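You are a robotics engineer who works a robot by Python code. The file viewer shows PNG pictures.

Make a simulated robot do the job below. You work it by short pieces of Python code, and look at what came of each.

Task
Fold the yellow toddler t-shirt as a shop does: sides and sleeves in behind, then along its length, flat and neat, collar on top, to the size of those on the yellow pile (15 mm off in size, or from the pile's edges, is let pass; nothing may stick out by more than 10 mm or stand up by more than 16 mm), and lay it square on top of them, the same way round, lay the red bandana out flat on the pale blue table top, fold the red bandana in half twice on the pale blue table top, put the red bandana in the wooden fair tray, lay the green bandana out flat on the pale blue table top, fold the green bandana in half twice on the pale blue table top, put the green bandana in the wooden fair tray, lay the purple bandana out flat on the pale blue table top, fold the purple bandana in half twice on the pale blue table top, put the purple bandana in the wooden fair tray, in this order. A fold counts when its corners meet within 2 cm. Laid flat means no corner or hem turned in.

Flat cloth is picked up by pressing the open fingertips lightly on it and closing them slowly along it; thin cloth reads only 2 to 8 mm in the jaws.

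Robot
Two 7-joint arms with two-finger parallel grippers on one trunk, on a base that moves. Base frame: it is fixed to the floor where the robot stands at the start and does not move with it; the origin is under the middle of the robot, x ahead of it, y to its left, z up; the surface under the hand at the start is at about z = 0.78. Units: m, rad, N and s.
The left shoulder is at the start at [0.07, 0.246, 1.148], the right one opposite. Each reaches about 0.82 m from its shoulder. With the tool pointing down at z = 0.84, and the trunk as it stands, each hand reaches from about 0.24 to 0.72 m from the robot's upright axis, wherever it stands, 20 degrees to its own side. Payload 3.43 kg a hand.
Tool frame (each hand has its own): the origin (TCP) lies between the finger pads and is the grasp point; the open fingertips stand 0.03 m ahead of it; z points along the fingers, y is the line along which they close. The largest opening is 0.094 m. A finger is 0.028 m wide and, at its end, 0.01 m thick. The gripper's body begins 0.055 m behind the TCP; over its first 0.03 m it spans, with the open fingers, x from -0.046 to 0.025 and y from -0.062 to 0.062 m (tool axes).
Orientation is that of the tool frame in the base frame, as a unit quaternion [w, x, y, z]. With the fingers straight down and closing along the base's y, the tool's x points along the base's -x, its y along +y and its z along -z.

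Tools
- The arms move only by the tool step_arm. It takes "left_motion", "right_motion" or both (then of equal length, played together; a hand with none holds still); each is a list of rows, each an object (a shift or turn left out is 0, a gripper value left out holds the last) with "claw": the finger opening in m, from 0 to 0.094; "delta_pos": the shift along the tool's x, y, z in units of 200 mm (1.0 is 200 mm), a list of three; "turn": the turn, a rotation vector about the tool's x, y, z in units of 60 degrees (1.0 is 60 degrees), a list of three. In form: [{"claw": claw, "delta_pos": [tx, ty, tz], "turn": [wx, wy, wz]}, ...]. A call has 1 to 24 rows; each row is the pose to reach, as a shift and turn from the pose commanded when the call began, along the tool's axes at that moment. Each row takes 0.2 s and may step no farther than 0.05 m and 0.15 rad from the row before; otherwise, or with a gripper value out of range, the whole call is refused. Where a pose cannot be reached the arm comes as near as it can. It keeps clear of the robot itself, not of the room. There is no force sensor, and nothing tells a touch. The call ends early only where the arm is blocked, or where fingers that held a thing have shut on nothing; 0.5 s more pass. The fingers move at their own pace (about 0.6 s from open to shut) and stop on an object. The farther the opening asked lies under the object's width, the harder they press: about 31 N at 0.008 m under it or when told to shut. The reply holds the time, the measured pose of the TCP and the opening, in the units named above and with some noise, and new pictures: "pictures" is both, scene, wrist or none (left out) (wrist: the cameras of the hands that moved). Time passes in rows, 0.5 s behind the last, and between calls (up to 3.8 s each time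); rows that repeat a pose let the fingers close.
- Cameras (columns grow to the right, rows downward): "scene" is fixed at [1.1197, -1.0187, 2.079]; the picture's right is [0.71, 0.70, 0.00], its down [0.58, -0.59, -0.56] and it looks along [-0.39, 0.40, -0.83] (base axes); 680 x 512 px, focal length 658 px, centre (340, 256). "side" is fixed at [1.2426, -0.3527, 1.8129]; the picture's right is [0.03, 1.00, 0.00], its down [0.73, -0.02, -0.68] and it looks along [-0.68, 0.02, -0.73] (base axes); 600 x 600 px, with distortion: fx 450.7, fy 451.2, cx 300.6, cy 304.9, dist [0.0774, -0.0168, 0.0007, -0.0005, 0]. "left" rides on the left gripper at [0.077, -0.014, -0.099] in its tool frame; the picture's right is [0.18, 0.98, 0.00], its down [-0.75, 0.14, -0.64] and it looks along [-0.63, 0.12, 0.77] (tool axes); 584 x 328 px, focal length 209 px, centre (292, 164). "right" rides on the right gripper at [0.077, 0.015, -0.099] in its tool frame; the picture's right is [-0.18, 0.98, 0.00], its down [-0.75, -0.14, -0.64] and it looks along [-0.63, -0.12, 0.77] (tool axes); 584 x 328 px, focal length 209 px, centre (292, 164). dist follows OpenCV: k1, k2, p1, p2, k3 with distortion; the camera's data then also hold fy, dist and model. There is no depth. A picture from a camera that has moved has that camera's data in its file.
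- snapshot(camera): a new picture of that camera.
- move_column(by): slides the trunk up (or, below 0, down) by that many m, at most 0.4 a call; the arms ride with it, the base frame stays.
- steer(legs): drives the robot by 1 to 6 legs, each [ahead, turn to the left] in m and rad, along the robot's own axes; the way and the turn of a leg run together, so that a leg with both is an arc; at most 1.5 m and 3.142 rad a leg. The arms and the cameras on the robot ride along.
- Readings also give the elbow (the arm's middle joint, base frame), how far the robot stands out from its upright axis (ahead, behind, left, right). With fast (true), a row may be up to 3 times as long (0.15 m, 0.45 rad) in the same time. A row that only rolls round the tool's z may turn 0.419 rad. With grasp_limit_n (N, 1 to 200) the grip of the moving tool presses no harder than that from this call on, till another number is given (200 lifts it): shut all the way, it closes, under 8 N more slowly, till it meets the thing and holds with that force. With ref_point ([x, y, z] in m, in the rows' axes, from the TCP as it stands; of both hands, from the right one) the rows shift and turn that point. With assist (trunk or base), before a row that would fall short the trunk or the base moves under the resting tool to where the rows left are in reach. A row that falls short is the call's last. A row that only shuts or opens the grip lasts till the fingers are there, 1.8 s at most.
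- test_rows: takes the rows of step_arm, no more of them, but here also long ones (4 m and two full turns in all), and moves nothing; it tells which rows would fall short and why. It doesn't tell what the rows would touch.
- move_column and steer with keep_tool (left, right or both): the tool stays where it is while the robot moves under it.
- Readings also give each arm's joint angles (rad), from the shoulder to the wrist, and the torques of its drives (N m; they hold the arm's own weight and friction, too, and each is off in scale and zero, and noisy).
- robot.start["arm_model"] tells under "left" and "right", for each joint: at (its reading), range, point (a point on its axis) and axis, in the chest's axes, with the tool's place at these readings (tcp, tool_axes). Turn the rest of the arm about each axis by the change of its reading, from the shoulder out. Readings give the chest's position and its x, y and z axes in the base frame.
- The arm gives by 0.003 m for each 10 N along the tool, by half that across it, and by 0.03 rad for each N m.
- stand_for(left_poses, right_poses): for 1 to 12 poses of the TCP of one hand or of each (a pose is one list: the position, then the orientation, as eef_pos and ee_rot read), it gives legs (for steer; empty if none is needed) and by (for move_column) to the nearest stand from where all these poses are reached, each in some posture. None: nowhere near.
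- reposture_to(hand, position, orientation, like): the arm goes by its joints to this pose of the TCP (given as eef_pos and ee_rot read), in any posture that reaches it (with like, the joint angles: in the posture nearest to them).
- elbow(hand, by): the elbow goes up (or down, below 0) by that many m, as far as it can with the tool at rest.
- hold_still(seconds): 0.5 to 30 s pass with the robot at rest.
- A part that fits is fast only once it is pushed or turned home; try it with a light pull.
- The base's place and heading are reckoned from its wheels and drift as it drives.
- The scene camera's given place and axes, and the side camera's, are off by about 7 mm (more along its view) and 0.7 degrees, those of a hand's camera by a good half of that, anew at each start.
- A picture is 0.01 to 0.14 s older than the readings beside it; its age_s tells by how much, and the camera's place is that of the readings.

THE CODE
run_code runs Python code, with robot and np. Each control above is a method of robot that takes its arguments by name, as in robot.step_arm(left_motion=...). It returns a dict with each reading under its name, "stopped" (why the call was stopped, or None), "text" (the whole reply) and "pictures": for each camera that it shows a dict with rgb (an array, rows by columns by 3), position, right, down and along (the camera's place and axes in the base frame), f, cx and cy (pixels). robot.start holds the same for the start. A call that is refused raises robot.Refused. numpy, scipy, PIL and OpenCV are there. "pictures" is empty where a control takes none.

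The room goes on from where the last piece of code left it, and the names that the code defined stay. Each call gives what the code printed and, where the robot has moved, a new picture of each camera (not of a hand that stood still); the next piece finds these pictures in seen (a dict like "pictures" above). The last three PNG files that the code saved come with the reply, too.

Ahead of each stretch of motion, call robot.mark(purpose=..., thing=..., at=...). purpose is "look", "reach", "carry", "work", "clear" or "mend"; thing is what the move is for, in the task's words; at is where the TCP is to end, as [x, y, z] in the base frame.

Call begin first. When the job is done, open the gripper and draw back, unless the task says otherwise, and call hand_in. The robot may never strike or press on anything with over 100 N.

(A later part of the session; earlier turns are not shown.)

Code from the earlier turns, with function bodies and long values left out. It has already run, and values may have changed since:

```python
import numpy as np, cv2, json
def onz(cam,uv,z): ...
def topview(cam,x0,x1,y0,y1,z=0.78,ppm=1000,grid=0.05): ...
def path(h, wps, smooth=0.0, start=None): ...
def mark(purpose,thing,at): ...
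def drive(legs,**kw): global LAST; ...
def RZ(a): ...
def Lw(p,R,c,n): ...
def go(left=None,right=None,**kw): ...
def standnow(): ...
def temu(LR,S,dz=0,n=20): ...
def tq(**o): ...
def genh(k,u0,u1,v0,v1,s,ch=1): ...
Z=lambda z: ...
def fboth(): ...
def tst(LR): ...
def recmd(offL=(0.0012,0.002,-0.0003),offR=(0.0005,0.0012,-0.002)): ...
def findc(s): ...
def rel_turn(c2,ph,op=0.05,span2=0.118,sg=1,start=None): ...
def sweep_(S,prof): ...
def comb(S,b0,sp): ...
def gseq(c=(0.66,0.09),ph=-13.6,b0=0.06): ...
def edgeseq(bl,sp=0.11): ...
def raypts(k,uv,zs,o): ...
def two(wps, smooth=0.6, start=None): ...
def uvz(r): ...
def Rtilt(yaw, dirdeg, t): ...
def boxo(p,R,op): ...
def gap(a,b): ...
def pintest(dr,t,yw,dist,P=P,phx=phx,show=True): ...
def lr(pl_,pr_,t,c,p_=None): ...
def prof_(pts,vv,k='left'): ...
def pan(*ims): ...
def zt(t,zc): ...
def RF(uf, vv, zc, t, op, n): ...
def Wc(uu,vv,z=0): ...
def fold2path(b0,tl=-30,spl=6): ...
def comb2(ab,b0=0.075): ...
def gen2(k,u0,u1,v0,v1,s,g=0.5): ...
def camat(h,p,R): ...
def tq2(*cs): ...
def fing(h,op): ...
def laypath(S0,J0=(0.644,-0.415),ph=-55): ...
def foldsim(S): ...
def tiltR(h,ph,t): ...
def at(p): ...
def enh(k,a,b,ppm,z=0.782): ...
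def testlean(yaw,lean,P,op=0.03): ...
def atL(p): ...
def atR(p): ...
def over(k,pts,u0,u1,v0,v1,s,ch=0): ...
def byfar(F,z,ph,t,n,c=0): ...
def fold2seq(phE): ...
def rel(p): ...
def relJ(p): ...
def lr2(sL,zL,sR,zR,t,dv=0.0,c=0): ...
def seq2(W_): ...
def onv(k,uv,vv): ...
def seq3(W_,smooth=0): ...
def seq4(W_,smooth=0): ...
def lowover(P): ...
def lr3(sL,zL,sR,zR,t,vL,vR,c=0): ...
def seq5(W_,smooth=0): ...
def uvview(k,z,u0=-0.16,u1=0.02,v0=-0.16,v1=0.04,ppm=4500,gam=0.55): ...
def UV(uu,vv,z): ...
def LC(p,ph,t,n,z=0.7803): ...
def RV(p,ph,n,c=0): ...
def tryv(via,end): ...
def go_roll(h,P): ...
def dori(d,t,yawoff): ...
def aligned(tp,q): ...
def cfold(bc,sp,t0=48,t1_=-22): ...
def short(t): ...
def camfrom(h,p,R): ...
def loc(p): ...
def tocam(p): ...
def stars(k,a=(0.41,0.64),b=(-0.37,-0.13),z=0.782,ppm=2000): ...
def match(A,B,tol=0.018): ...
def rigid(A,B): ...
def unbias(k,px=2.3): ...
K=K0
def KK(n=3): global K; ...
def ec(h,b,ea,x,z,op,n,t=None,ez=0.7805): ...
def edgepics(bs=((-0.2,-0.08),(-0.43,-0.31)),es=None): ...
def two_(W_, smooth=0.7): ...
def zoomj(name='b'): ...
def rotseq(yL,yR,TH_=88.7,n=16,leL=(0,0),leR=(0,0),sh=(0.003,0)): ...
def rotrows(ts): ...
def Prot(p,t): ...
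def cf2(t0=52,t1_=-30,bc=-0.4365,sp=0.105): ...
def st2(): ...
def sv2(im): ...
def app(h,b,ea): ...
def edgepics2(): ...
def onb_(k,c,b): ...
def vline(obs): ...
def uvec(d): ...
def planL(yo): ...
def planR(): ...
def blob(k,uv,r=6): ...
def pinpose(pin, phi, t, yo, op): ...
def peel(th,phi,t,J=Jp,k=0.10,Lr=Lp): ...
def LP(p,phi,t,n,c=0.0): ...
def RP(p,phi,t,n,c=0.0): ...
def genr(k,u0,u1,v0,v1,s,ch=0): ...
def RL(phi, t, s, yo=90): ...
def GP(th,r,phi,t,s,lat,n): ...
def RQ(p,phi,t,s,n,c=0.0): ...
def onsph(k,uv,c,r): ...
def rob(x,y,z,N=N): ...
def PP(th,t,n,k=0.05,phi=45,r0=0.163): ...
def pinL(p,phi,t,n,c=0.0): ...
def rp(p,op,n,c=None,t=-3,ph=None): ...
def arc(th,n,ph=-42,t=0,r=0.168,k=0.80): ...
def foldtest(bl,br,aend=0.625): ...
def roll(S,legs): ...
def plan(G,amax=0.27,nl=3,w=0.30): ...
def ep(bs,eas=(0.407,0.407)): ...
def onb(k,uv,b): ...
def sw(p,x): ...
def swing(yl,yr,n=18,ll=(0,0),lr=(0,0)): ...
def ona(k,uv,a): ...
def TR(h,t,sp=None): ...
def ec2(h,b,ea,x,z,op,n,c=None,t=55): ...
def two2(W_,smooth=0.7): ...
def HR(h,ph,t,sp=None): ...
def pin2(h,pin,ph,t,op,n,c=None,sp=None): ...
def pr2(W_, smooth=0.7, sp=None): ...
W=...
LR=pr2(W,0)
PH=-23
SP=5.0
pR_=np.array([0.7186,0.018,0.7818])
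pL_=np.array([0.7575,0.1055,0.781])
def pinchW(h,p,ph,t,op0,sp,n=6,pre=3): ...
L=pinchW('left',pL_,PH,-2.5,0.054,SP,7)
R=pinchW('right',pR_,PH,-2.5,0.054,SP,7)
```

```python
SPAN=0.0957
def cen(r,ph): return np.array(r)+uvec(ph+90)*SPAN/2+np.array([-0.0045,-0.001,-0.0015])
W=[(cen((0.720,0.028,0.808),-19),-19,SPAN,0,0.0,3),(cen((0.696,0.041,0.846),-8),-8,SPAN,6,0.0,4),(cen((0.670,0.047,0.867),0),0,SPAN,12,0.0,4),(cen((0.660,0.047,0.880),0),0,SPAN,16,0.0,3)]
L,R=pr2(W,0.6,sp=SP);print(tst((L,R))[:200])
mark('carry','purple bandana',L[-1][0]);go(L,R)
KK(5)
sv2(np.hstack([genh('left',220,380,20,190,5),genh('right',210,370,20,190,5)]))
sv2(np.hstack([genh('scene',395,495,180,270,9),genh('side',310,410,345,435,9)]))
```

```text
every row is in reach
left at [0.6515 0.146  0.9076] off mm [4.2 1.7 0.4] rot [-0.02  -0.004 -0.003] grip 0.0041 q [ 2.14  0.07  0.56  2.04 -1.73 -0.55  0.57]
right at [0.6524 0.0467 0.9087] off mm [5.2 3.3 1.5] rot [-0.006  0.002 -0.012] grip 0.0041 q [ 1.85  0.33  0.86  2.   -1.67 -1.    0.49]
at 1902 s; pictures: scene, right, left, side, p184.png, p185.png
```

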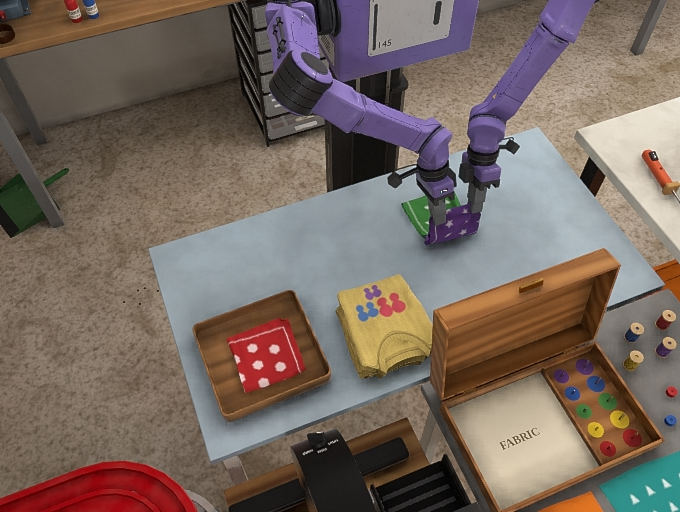

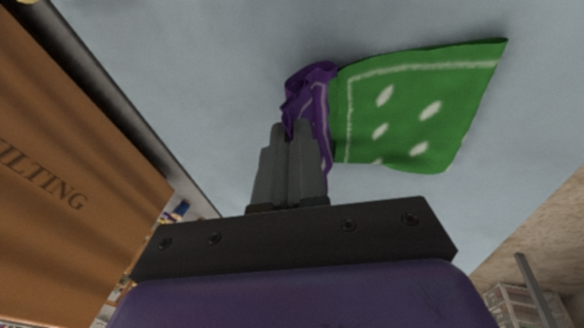

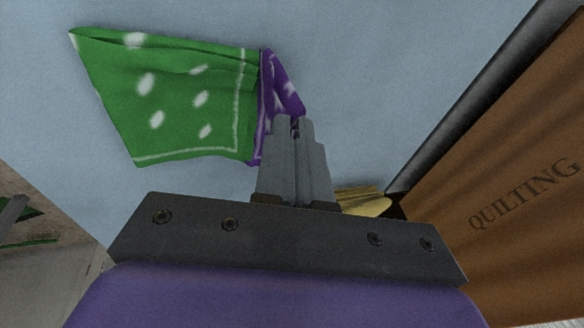

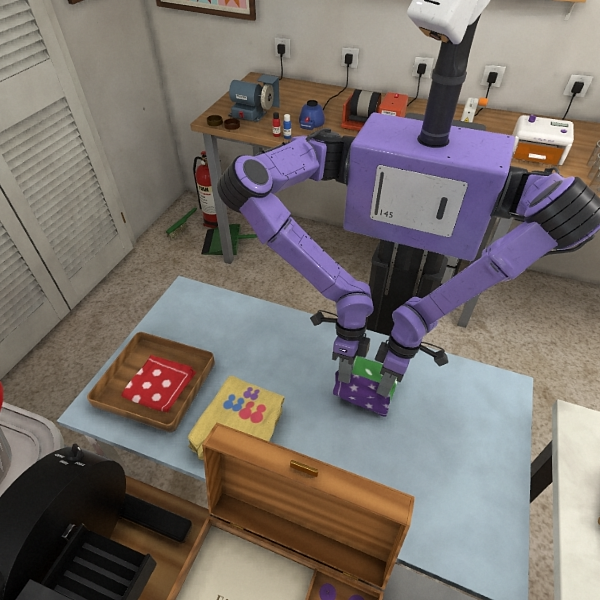

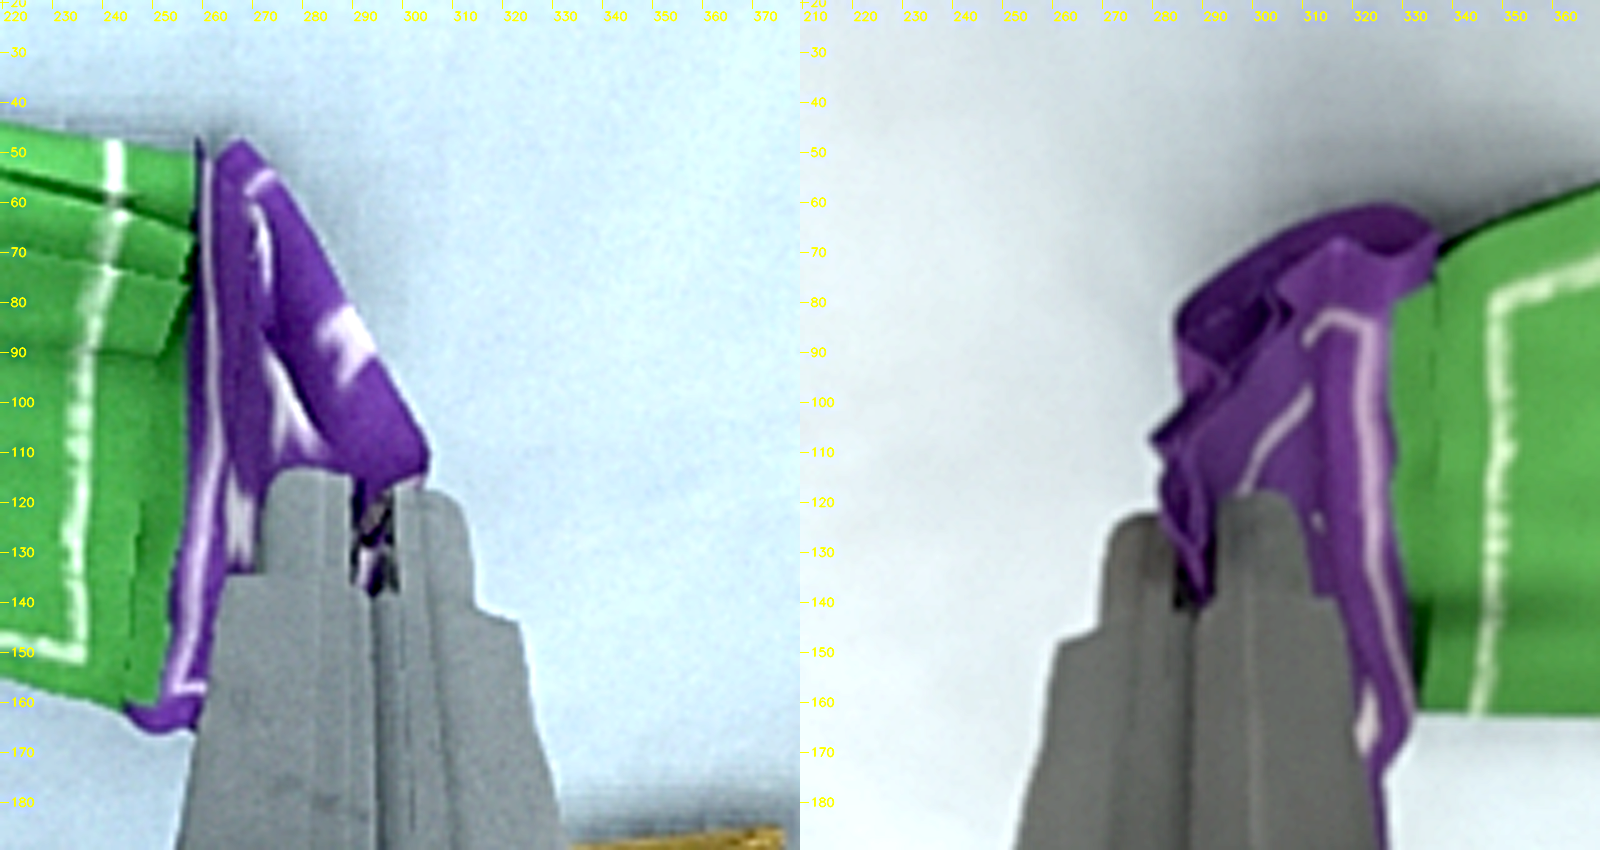

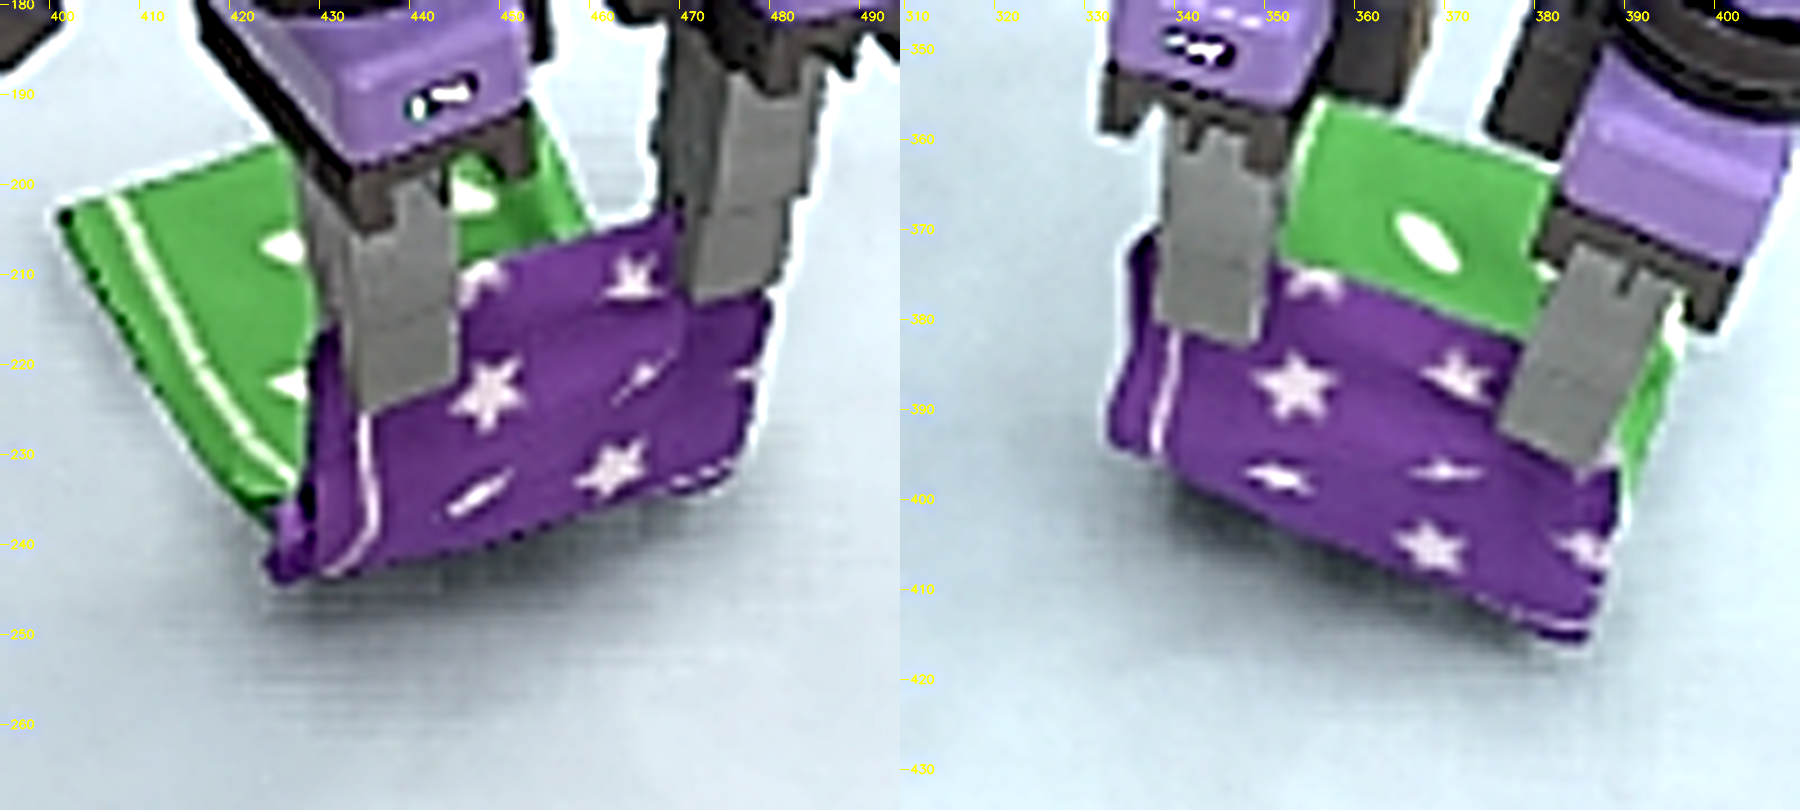

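```python
print('S1 outer',tq(left=(267,48),side=(385.5,416)),tq(left=(260,48),right=(323,174)))
print('tip',tq(left=(245,161),right=(337,67)),tq(right=(337,67),scene=(423,237)))
print('white corner',tq(left=(254,157),right=(323,85)))
print('green white corner',tq(left=(235,151),right=(348,80)))
print('green hem L',np.round(onz(K['left'],np.array([258,50.]),0.785),4),'near',np.round(onz(K['left'],np.array([68,28.]),0.785),4),np.round(onz(K['right'],np.array([507,38.]),0.785),4))
sv2(np.hstack([genh('right',270,360,45,130,12)]))
```

```text
S1 outer (array([0.6592, 0.163 , 0.7743]), [0.5, 0.5]) (array([0.6546, 0.1719, 0.8049]), [7.4, 7.4])
tip (array([0.6385, 0.0351, 0.7988]), [0.6, 0.6]) (array([0.6376, 0.0321, 0.7984]), [2.8, 2.8])
white corner (array([0.6498, 0.0478, 0.8053]), [0.8, 0.8])
green white corner (array([0.6279, 0.0494, 0.7947]), [0.8, 0.8])
green hem L [0.6491 0.1645 0.785 ] near [0.5155 0.1653 0.785 ] [0.5151 0.0305 0.785 ]
at 1902 s; pictures: p186.png
```

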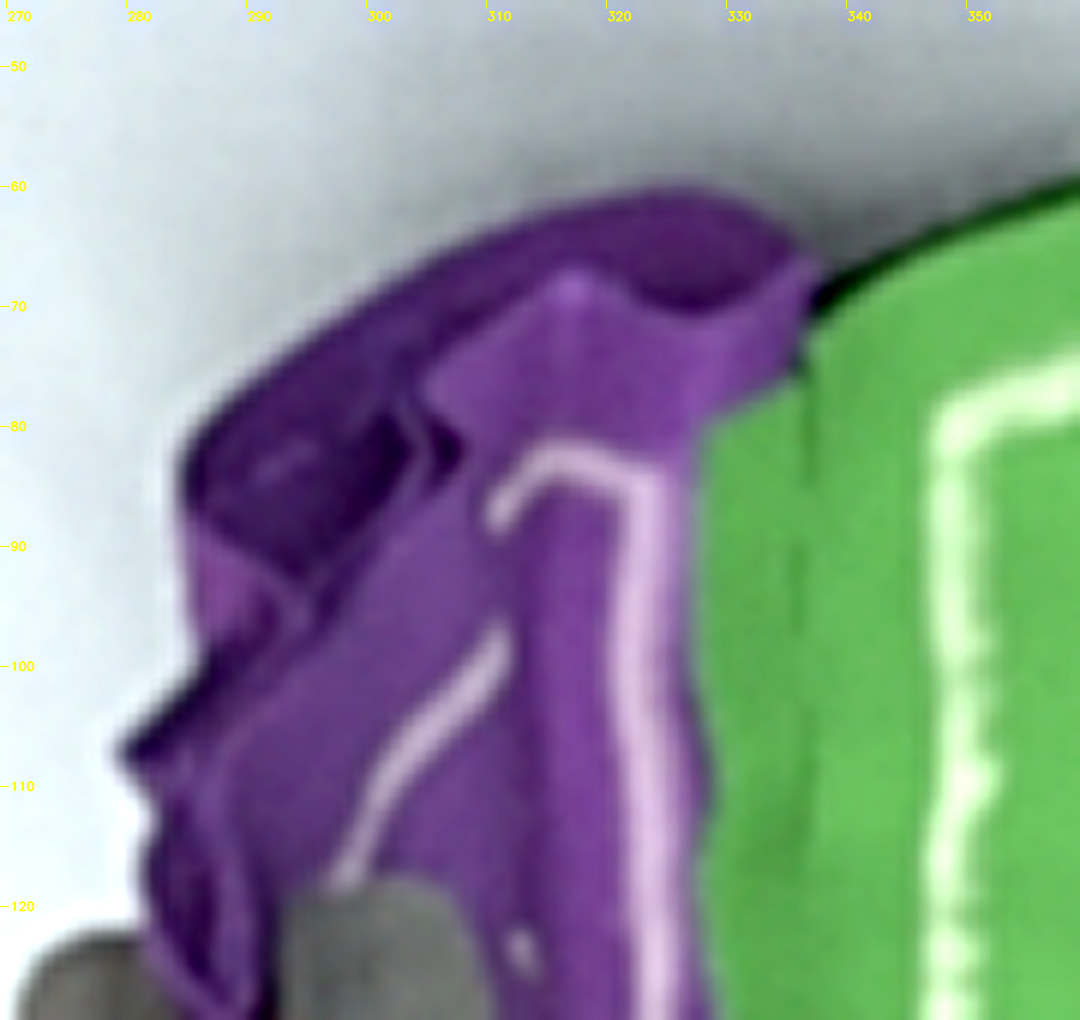

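```python
W=[(cen((0.660,0.047,0.904),0),0,SPAN,22,0.0,5)]
L,R=pr2(W,0.5,sp=SP);print(tst((L,R))[:200])
mark('carry','purple bandana',L[-1][0]);go(L,R)
KK(5)
sv2(np.hstack([genh('left',220,360,20,180,6),genh('right',240,380,20,180,6)]))
sv2(np.hstack([genh('scene',395,495,170,260,9),genh('side',310,410,340,430,9)]))
```

```text
every row is in reach
left at [0.6486 0.1462 0.9304] off mm [4.3 1.9 0.2] rot [-0.018 -0.003 -0.004] grip 0.0041 q [ 2.19  0.1   0.59  2.13 -1.89 -0.65  0.79]
right at [0.6496 0.0472 0.9314] off mm [5.3 3.8 1.2] rot [-0.006  0.003 -0.013] grip 0.0041 q [ 1.92  0.33  0.86  2.09 -1.76 -1.05  0.64]
at 1904 s; pictures: scene, right, left, side, p187.png, p188.png
```

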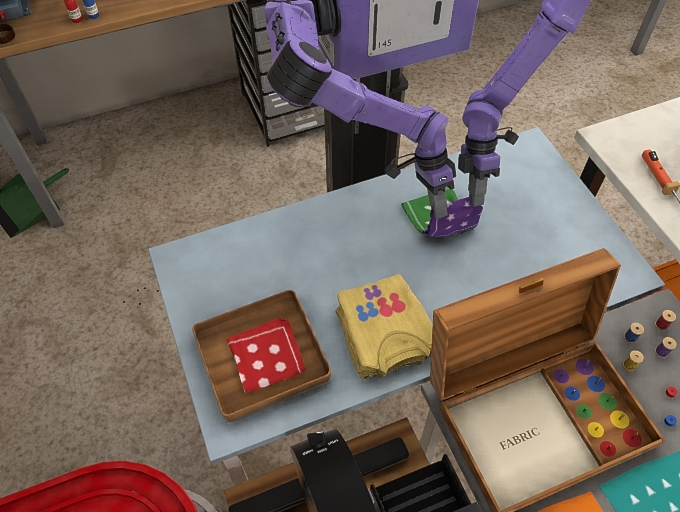

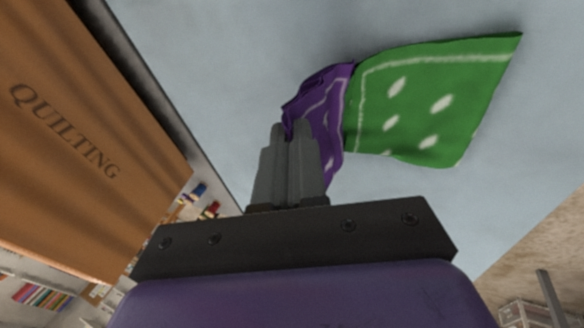

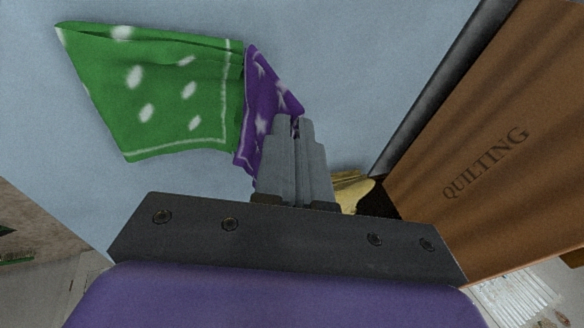

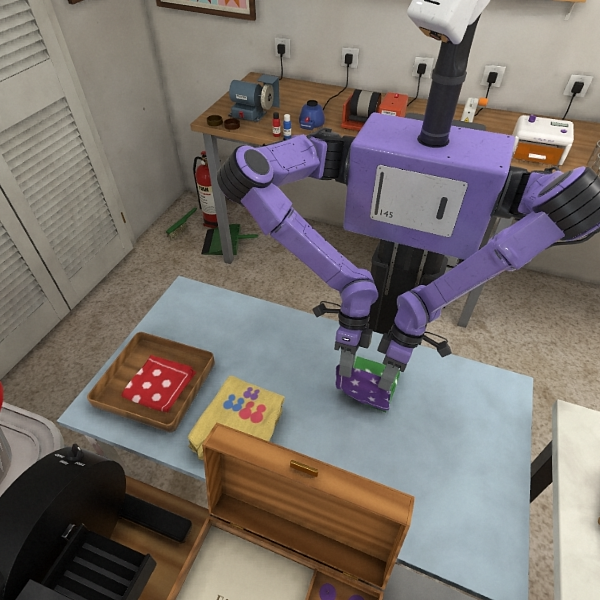

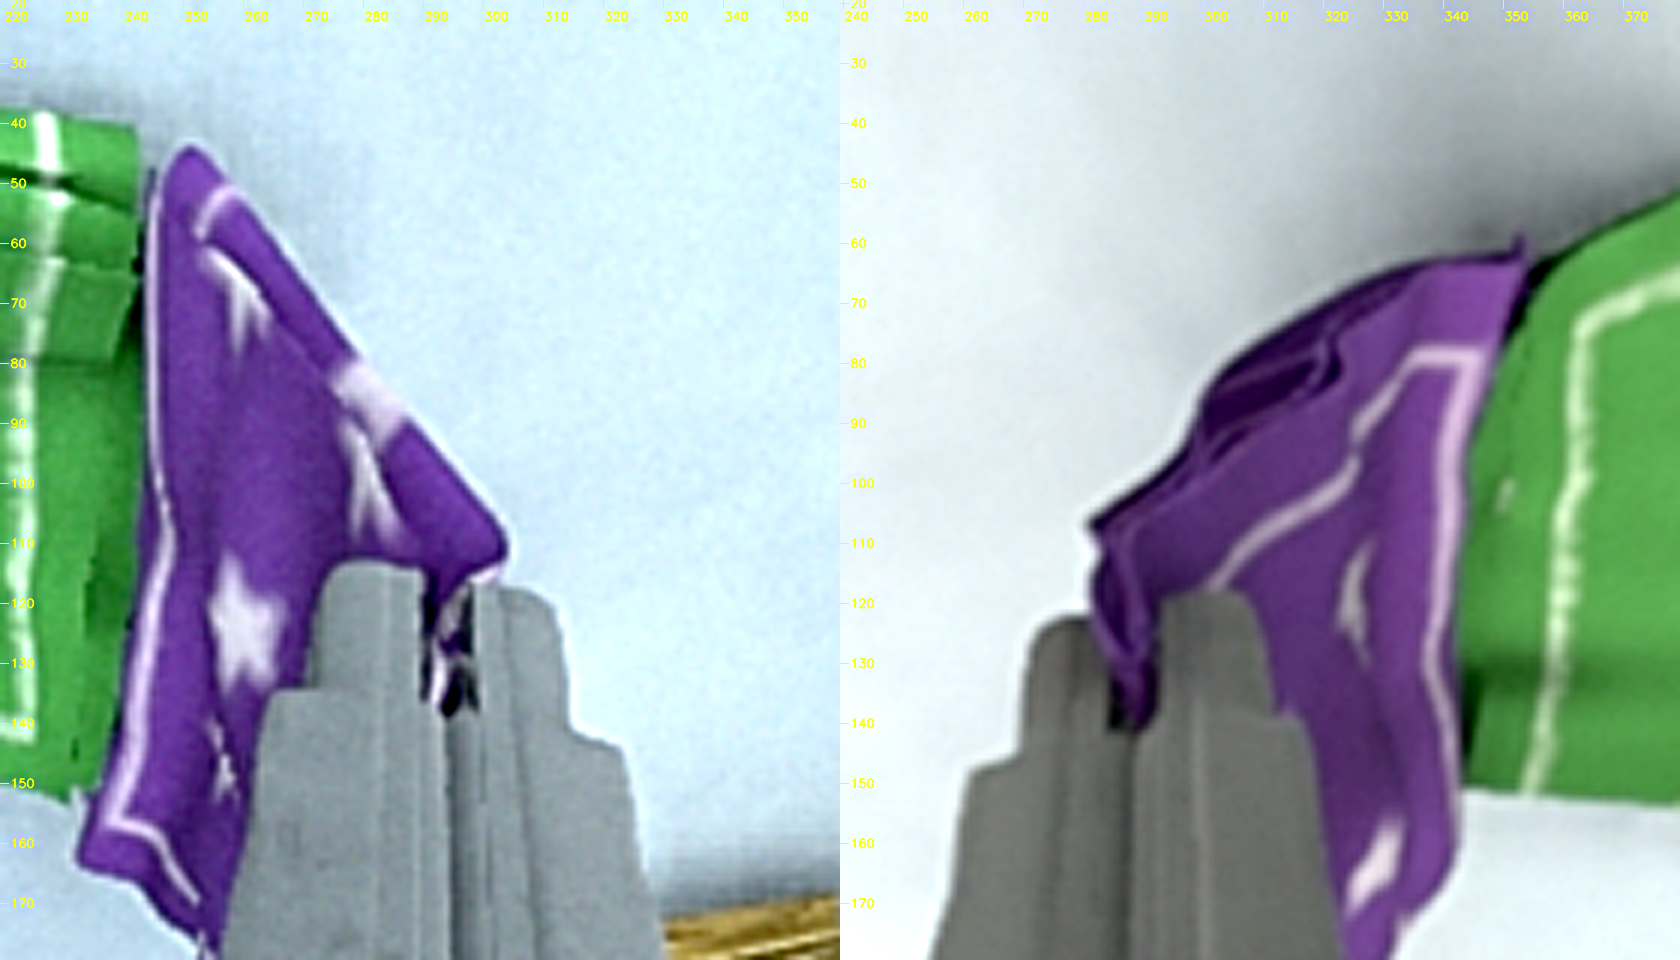

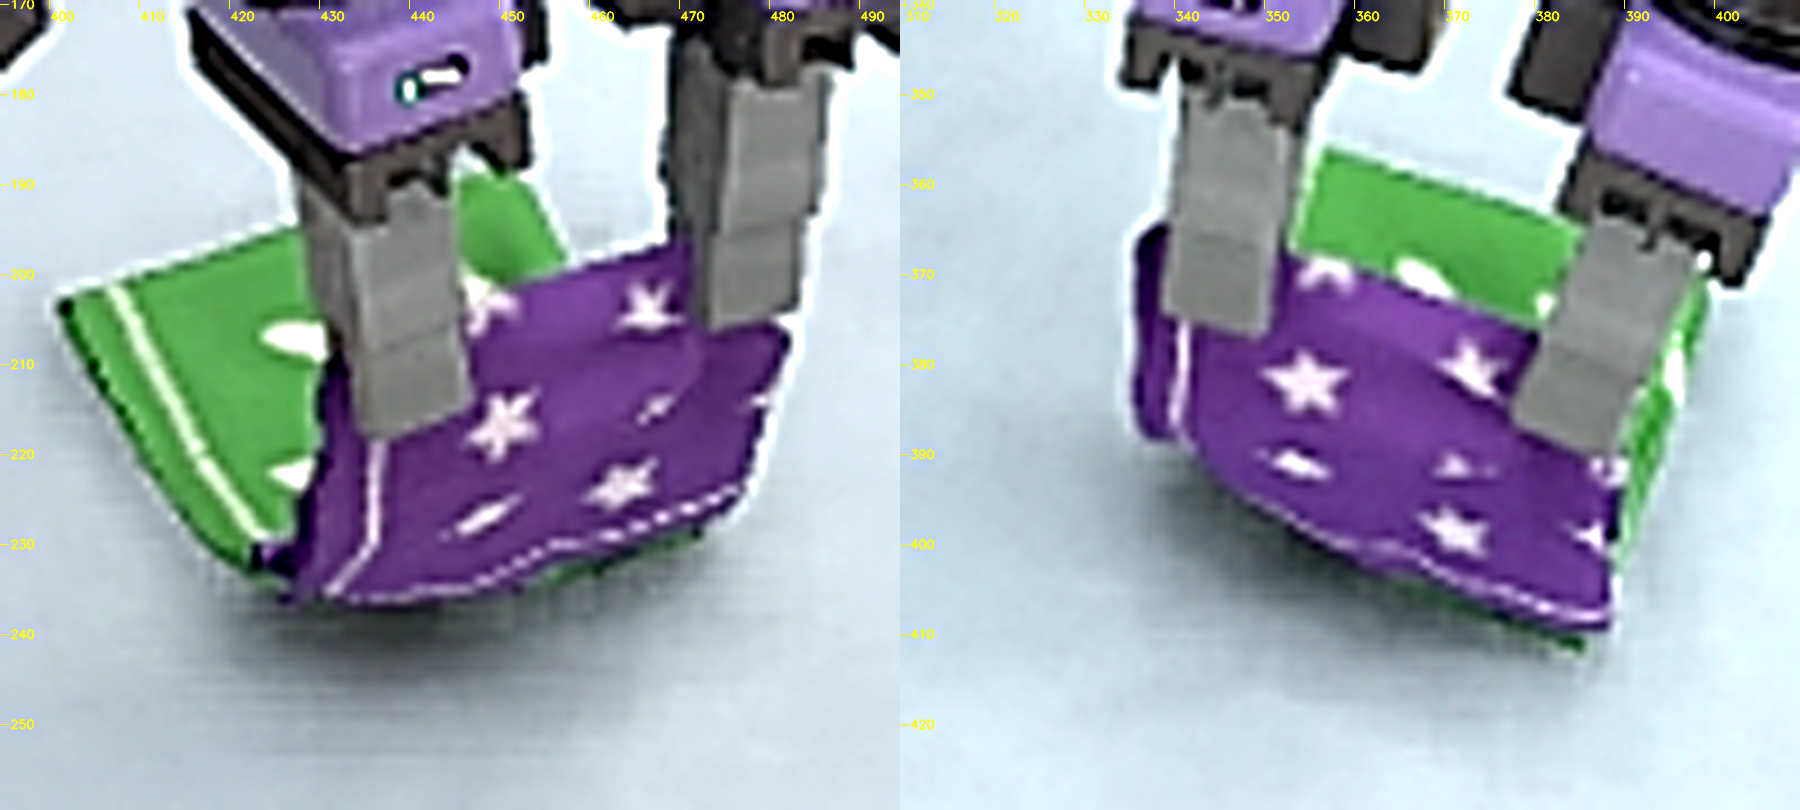

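```python
print('tip',tq(left=(230,162),right=(353,63)))
print('white corner',tq(left=(235,157),right=(346,79)))
print('green white corner',tq(left=(223,142),right=(363,74)))
print('S1',tq(left=(249,44),side=(388,409.5)),tq(left=(249,44),scene=(476,226)))
print('S1 white',tq(left=(256,51),side=(388,407.5)),tq(left=(256,51),scene=(477,223.5)))
print('green hem L',np.round(onz(K['left'],np.array([241,41.]),0.785),4),'near',np.round(onz(K['left'],np.array([55,22.]),0.785),4),np.round(onz(K['right'],np.array([522,33.]),0.785),4))
sv2(genh('right',300,380,40,110,14))
```

```text
tip (array([0.6313, 0.0335, 0.8173]), [1.7, 1.7])
white corner (array([0.6368, 0.0457, 0.8216]), [1.6, 1.6])
green white corner (array([0.6257, 0.0515, 0.7984]), [1.0, 1.0])
S1 (array([0.653 , 0.1651, 0.797 ]), [1.0, 1.0]) (array([0.654 , 0.1655, 0.7946]), [0.2, 0.2])
S1 white (array([0.6561, 0.164 , 0.8108]), [1.2, 1.2]) (array([0.657 , 0.1643, 0.8087]), [0.2, 0.2])
green hem L [0.6484 0.1643 0.785 ] near [0.517  0.1661 0.785 ] [0.515  0.0309 0.785 ]
at 1904 s; pictures: p189.png
```

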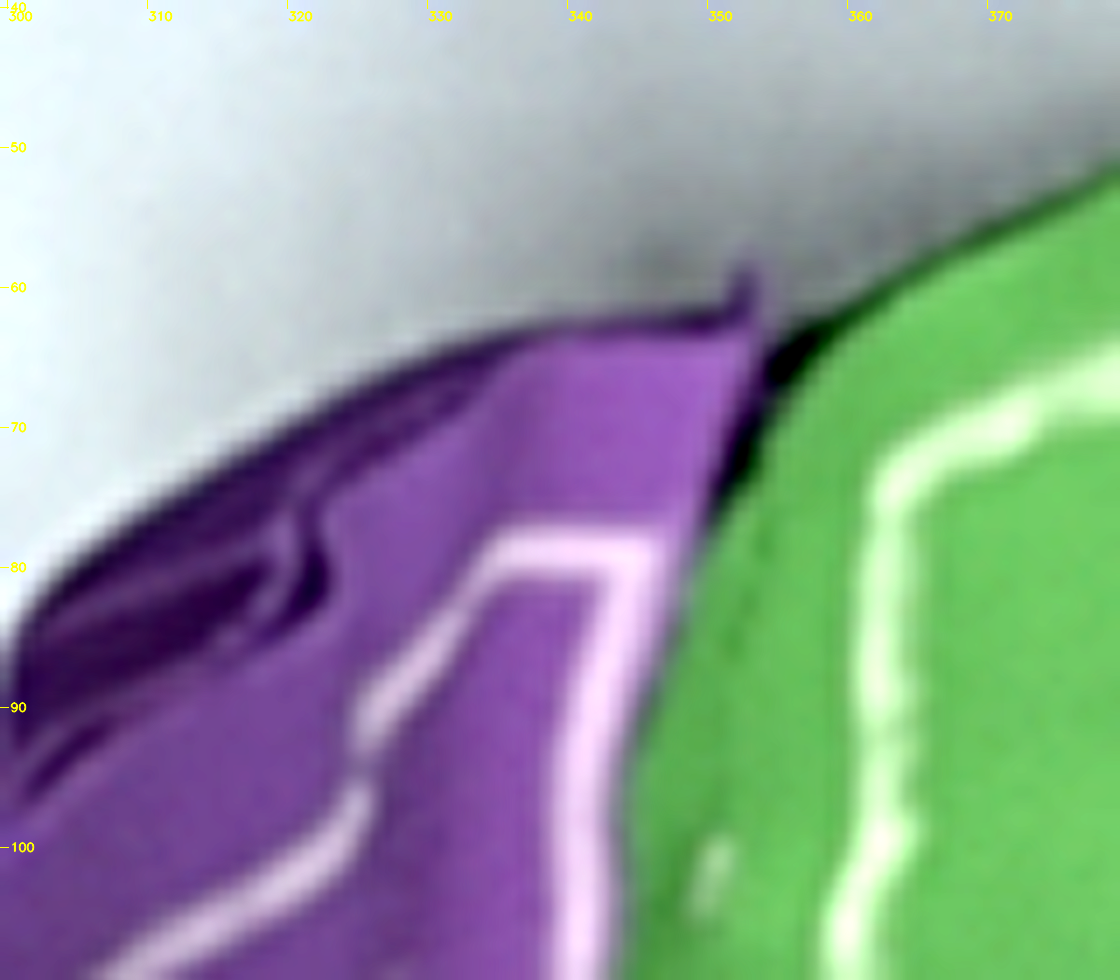

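```python
W=[(cen((0.630,0.047,0.900),0),0,SPAN,32,0.0,4),(cen((0.590,0.047,0.883),0),0,SPAN,42,0.0,4)]
L,R=pr2(W,0.5,sp=SP);print(tst((L,R))[:200])
mark('carry','purple bandana',L[-1][0]);go(L,R)
KK(5)
sv2(np.hstack([genh('left',180,340,20,190,5),genh('right',250,410,20,190,5)]))
sv2(np.hstack([genh('scene',395,495,170,260,9),genh('side',320,420,335,425,9)]))
```

```text
every row is in reach
left at [0.57   0.1466 0.9034] off mm [ 4.5  2.3 -0.3] rot [-0.017 -0.004 -0.005] grip 0.0041 q [ 1.95 -0.05  0.61  2.35 -2.2  -1.47  1.63]
right at [0.5708 0.0472 0.9052] off mm [5.3 3.8 1.5] rot [-0.007 -0.001 -0.007] grip 0.0038 q [ 1.76  0.12  0.75  2.31 -2.14 -1.64  1.44]
at 1906 s; pictures: scene, right, left, side, p190.png, p191.png
```

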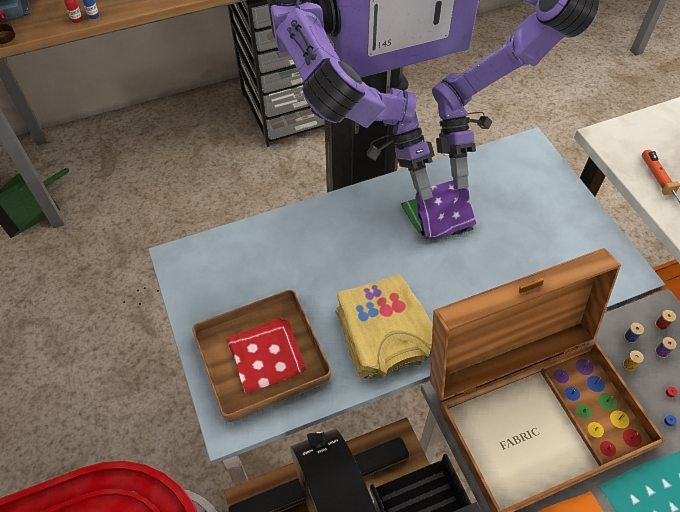

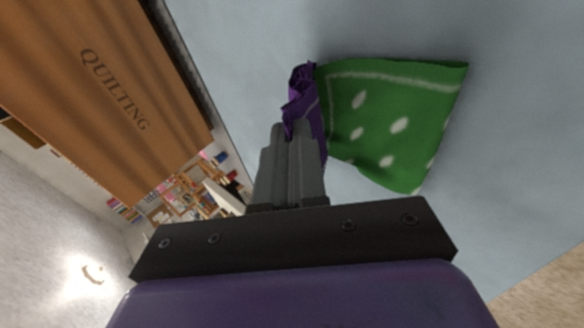

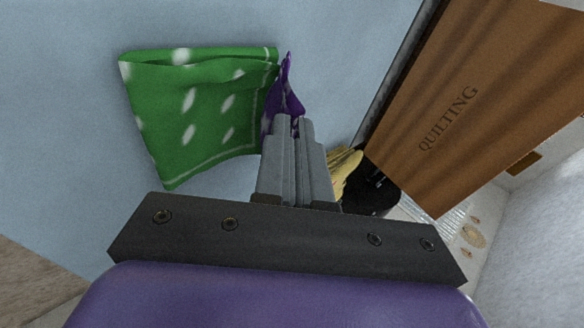

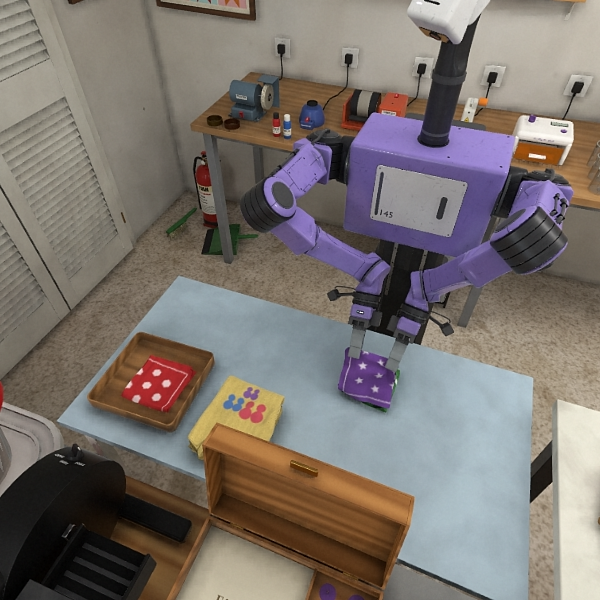

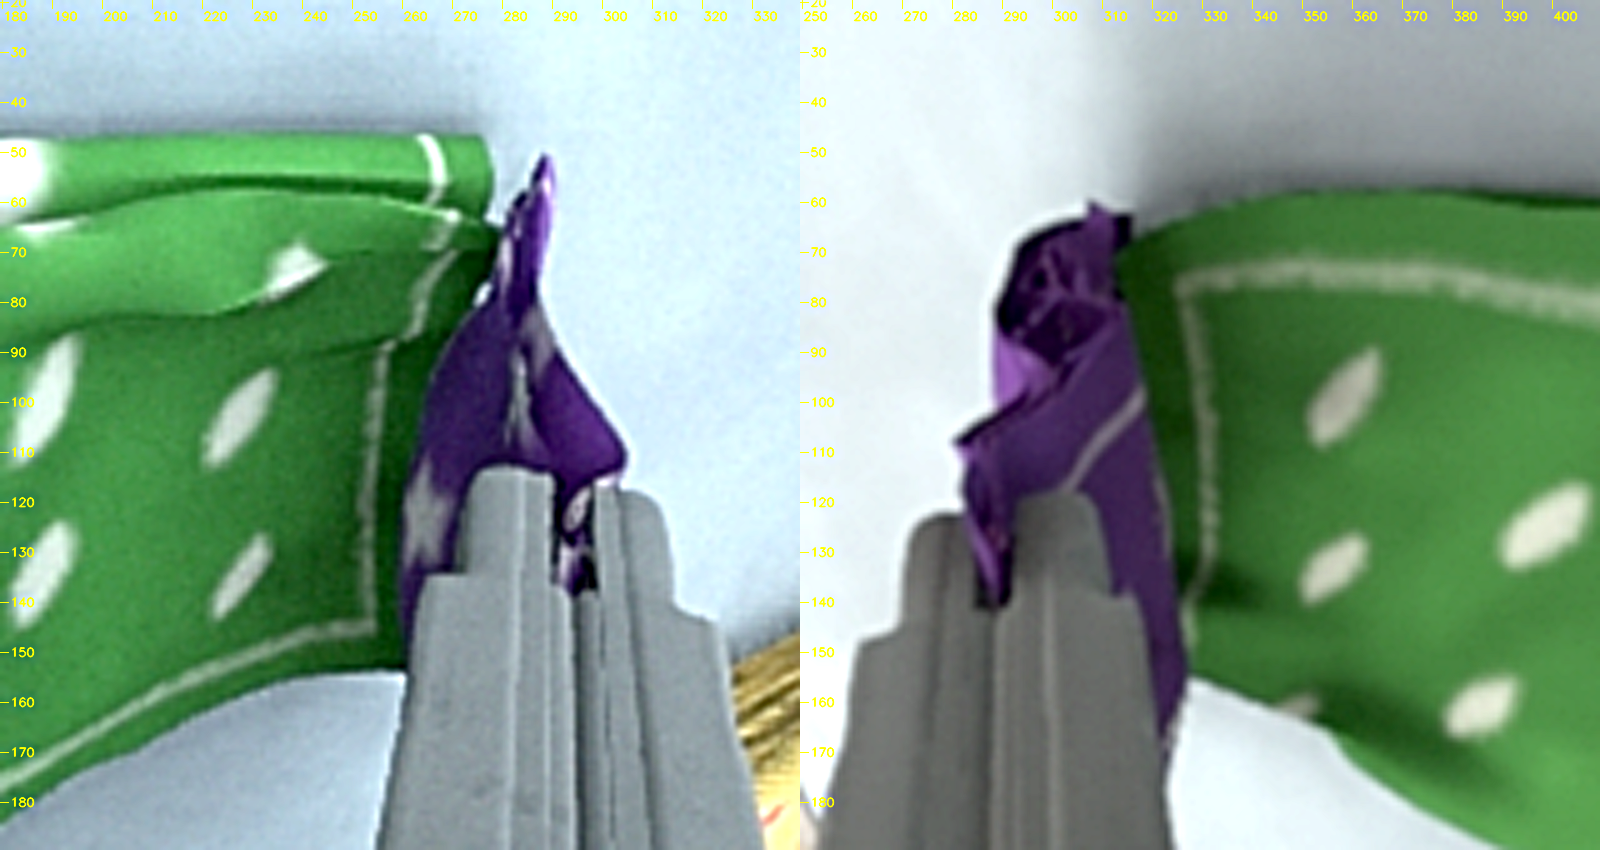

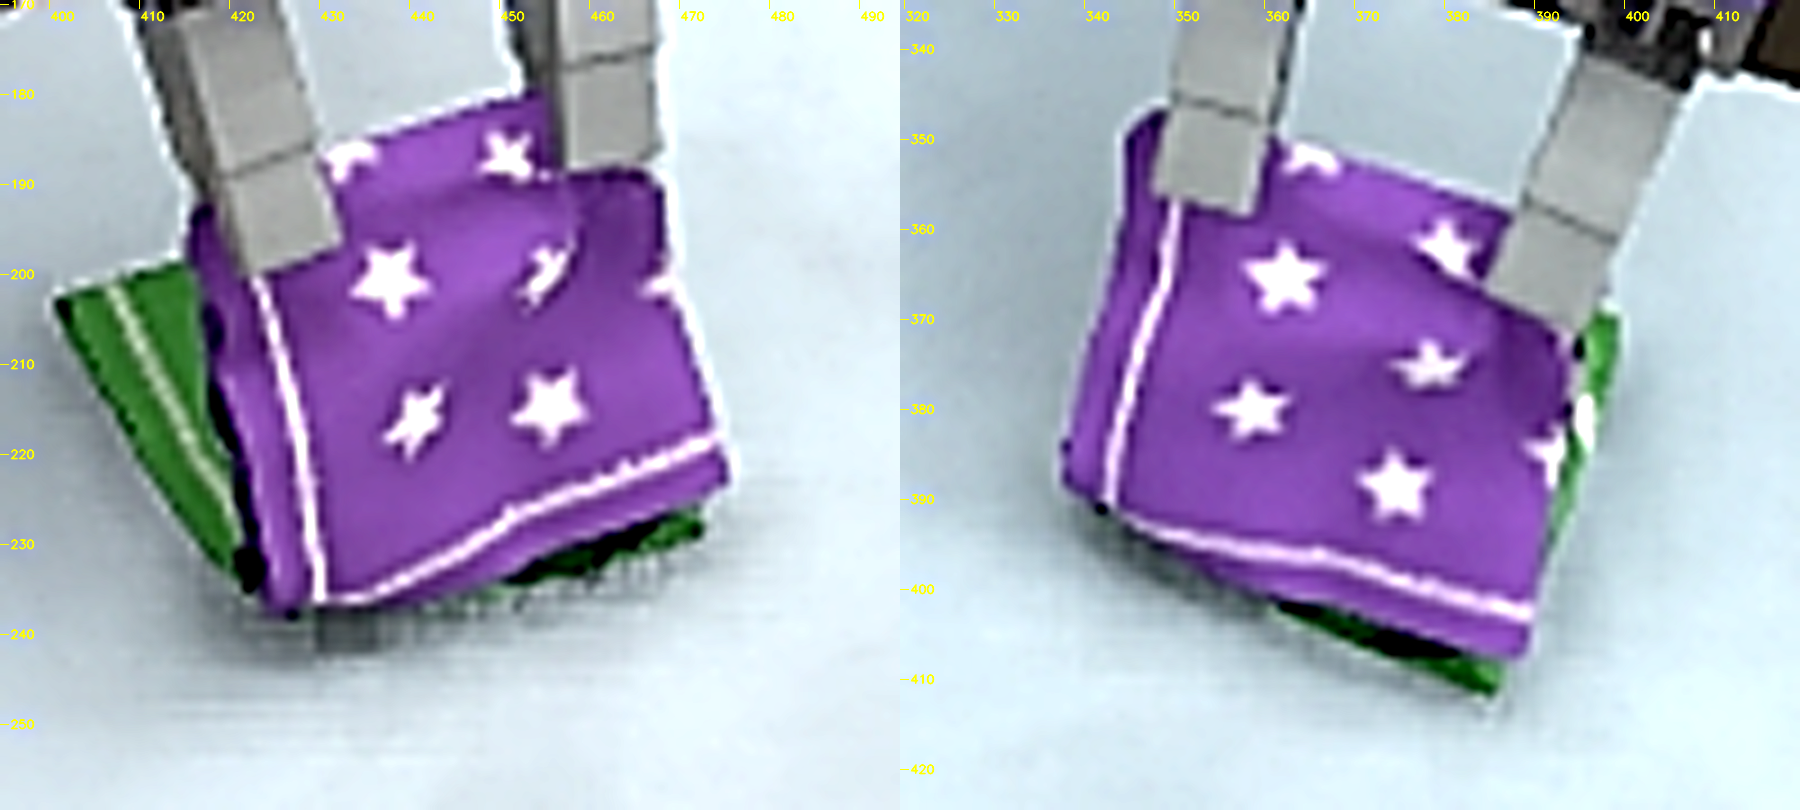

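```python
W=[(cen((0.563,0.047,0.856),0),0,SPAN,44,0.0,3),(cen((0.548,0.047,0.829),0),0,SPAN,45,0.0,3),(cen((0.543,0.047,0.813),0),0,SPAN,45,0.0,2)]
L,R=pr2(W,0.5,sp=SP);print(tst((L,R))[:200])
mark('carry','purple bandana',L[-1][0]);go(L,R)
W=[(cen((0.539,0.047,0.817),0),0,SPAN,45,0.018,2),(cen((0.528,0.047,0.824),0),0,SPAN,38,0.026,2),(cen((0.508,0.047,0.838),0),0,SPAN,26,0.026,3),(cen((0.497,0.044,0.858),0),0,SPAN+0.006,12,0.034,3)]
L,R=pr2(W,0.4,sp=SP);print(tst((L,R))[:200])
mark('clear','purple bandana',L[-1][0]);go(L,R)
KK(5)
sv2(np.hstack([genh('left',250,450,40,200,4),genh('right',130,330,40,200,4)]))
sv2(np.hstack([genh('scene',390,490,170,260,9),genh('side',320,420,335,425,9)]))
```

```text
every row is in reach
left at [0.5216 0.1455 0.8327] off mm [4.2 1.2 0.1] rot [-0.022 -0.002 -0.008] grip 0.0041 q [ 1.59 -0.14  0.51  2.22 -2.22 -1.8   1.84]
right at [0.5222 0.0473 0.8343] off mm [4.9 3.9 1.7] rot [-0.007  0.001 -0.009] grip 0.0038 q [ 1.49 -0.03  0.62  2.18 -2.2  -1.88  1.7 ]
every row is in reach
left at [0.4908 0.1468 0.886 ] off mm [4.5 2.4 0.3] rot [-0.02  -0.001 -0.003] grip 0.0345 q [ 1.95  0.12  0.69  2.4  -2.02 -0.96  1.18]
right at [0.4912 0.0424 0.8877] off mm [4.9 5.  2. ] rot [-0.005  0.001 -0.01 ] grip 0.0345 q [ 1.77  0.26  0.82  2.36 -1.89 -1.2   1.06]
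at 1911 s; pictures: scene, right, left, side, p192.png, p193.png
```

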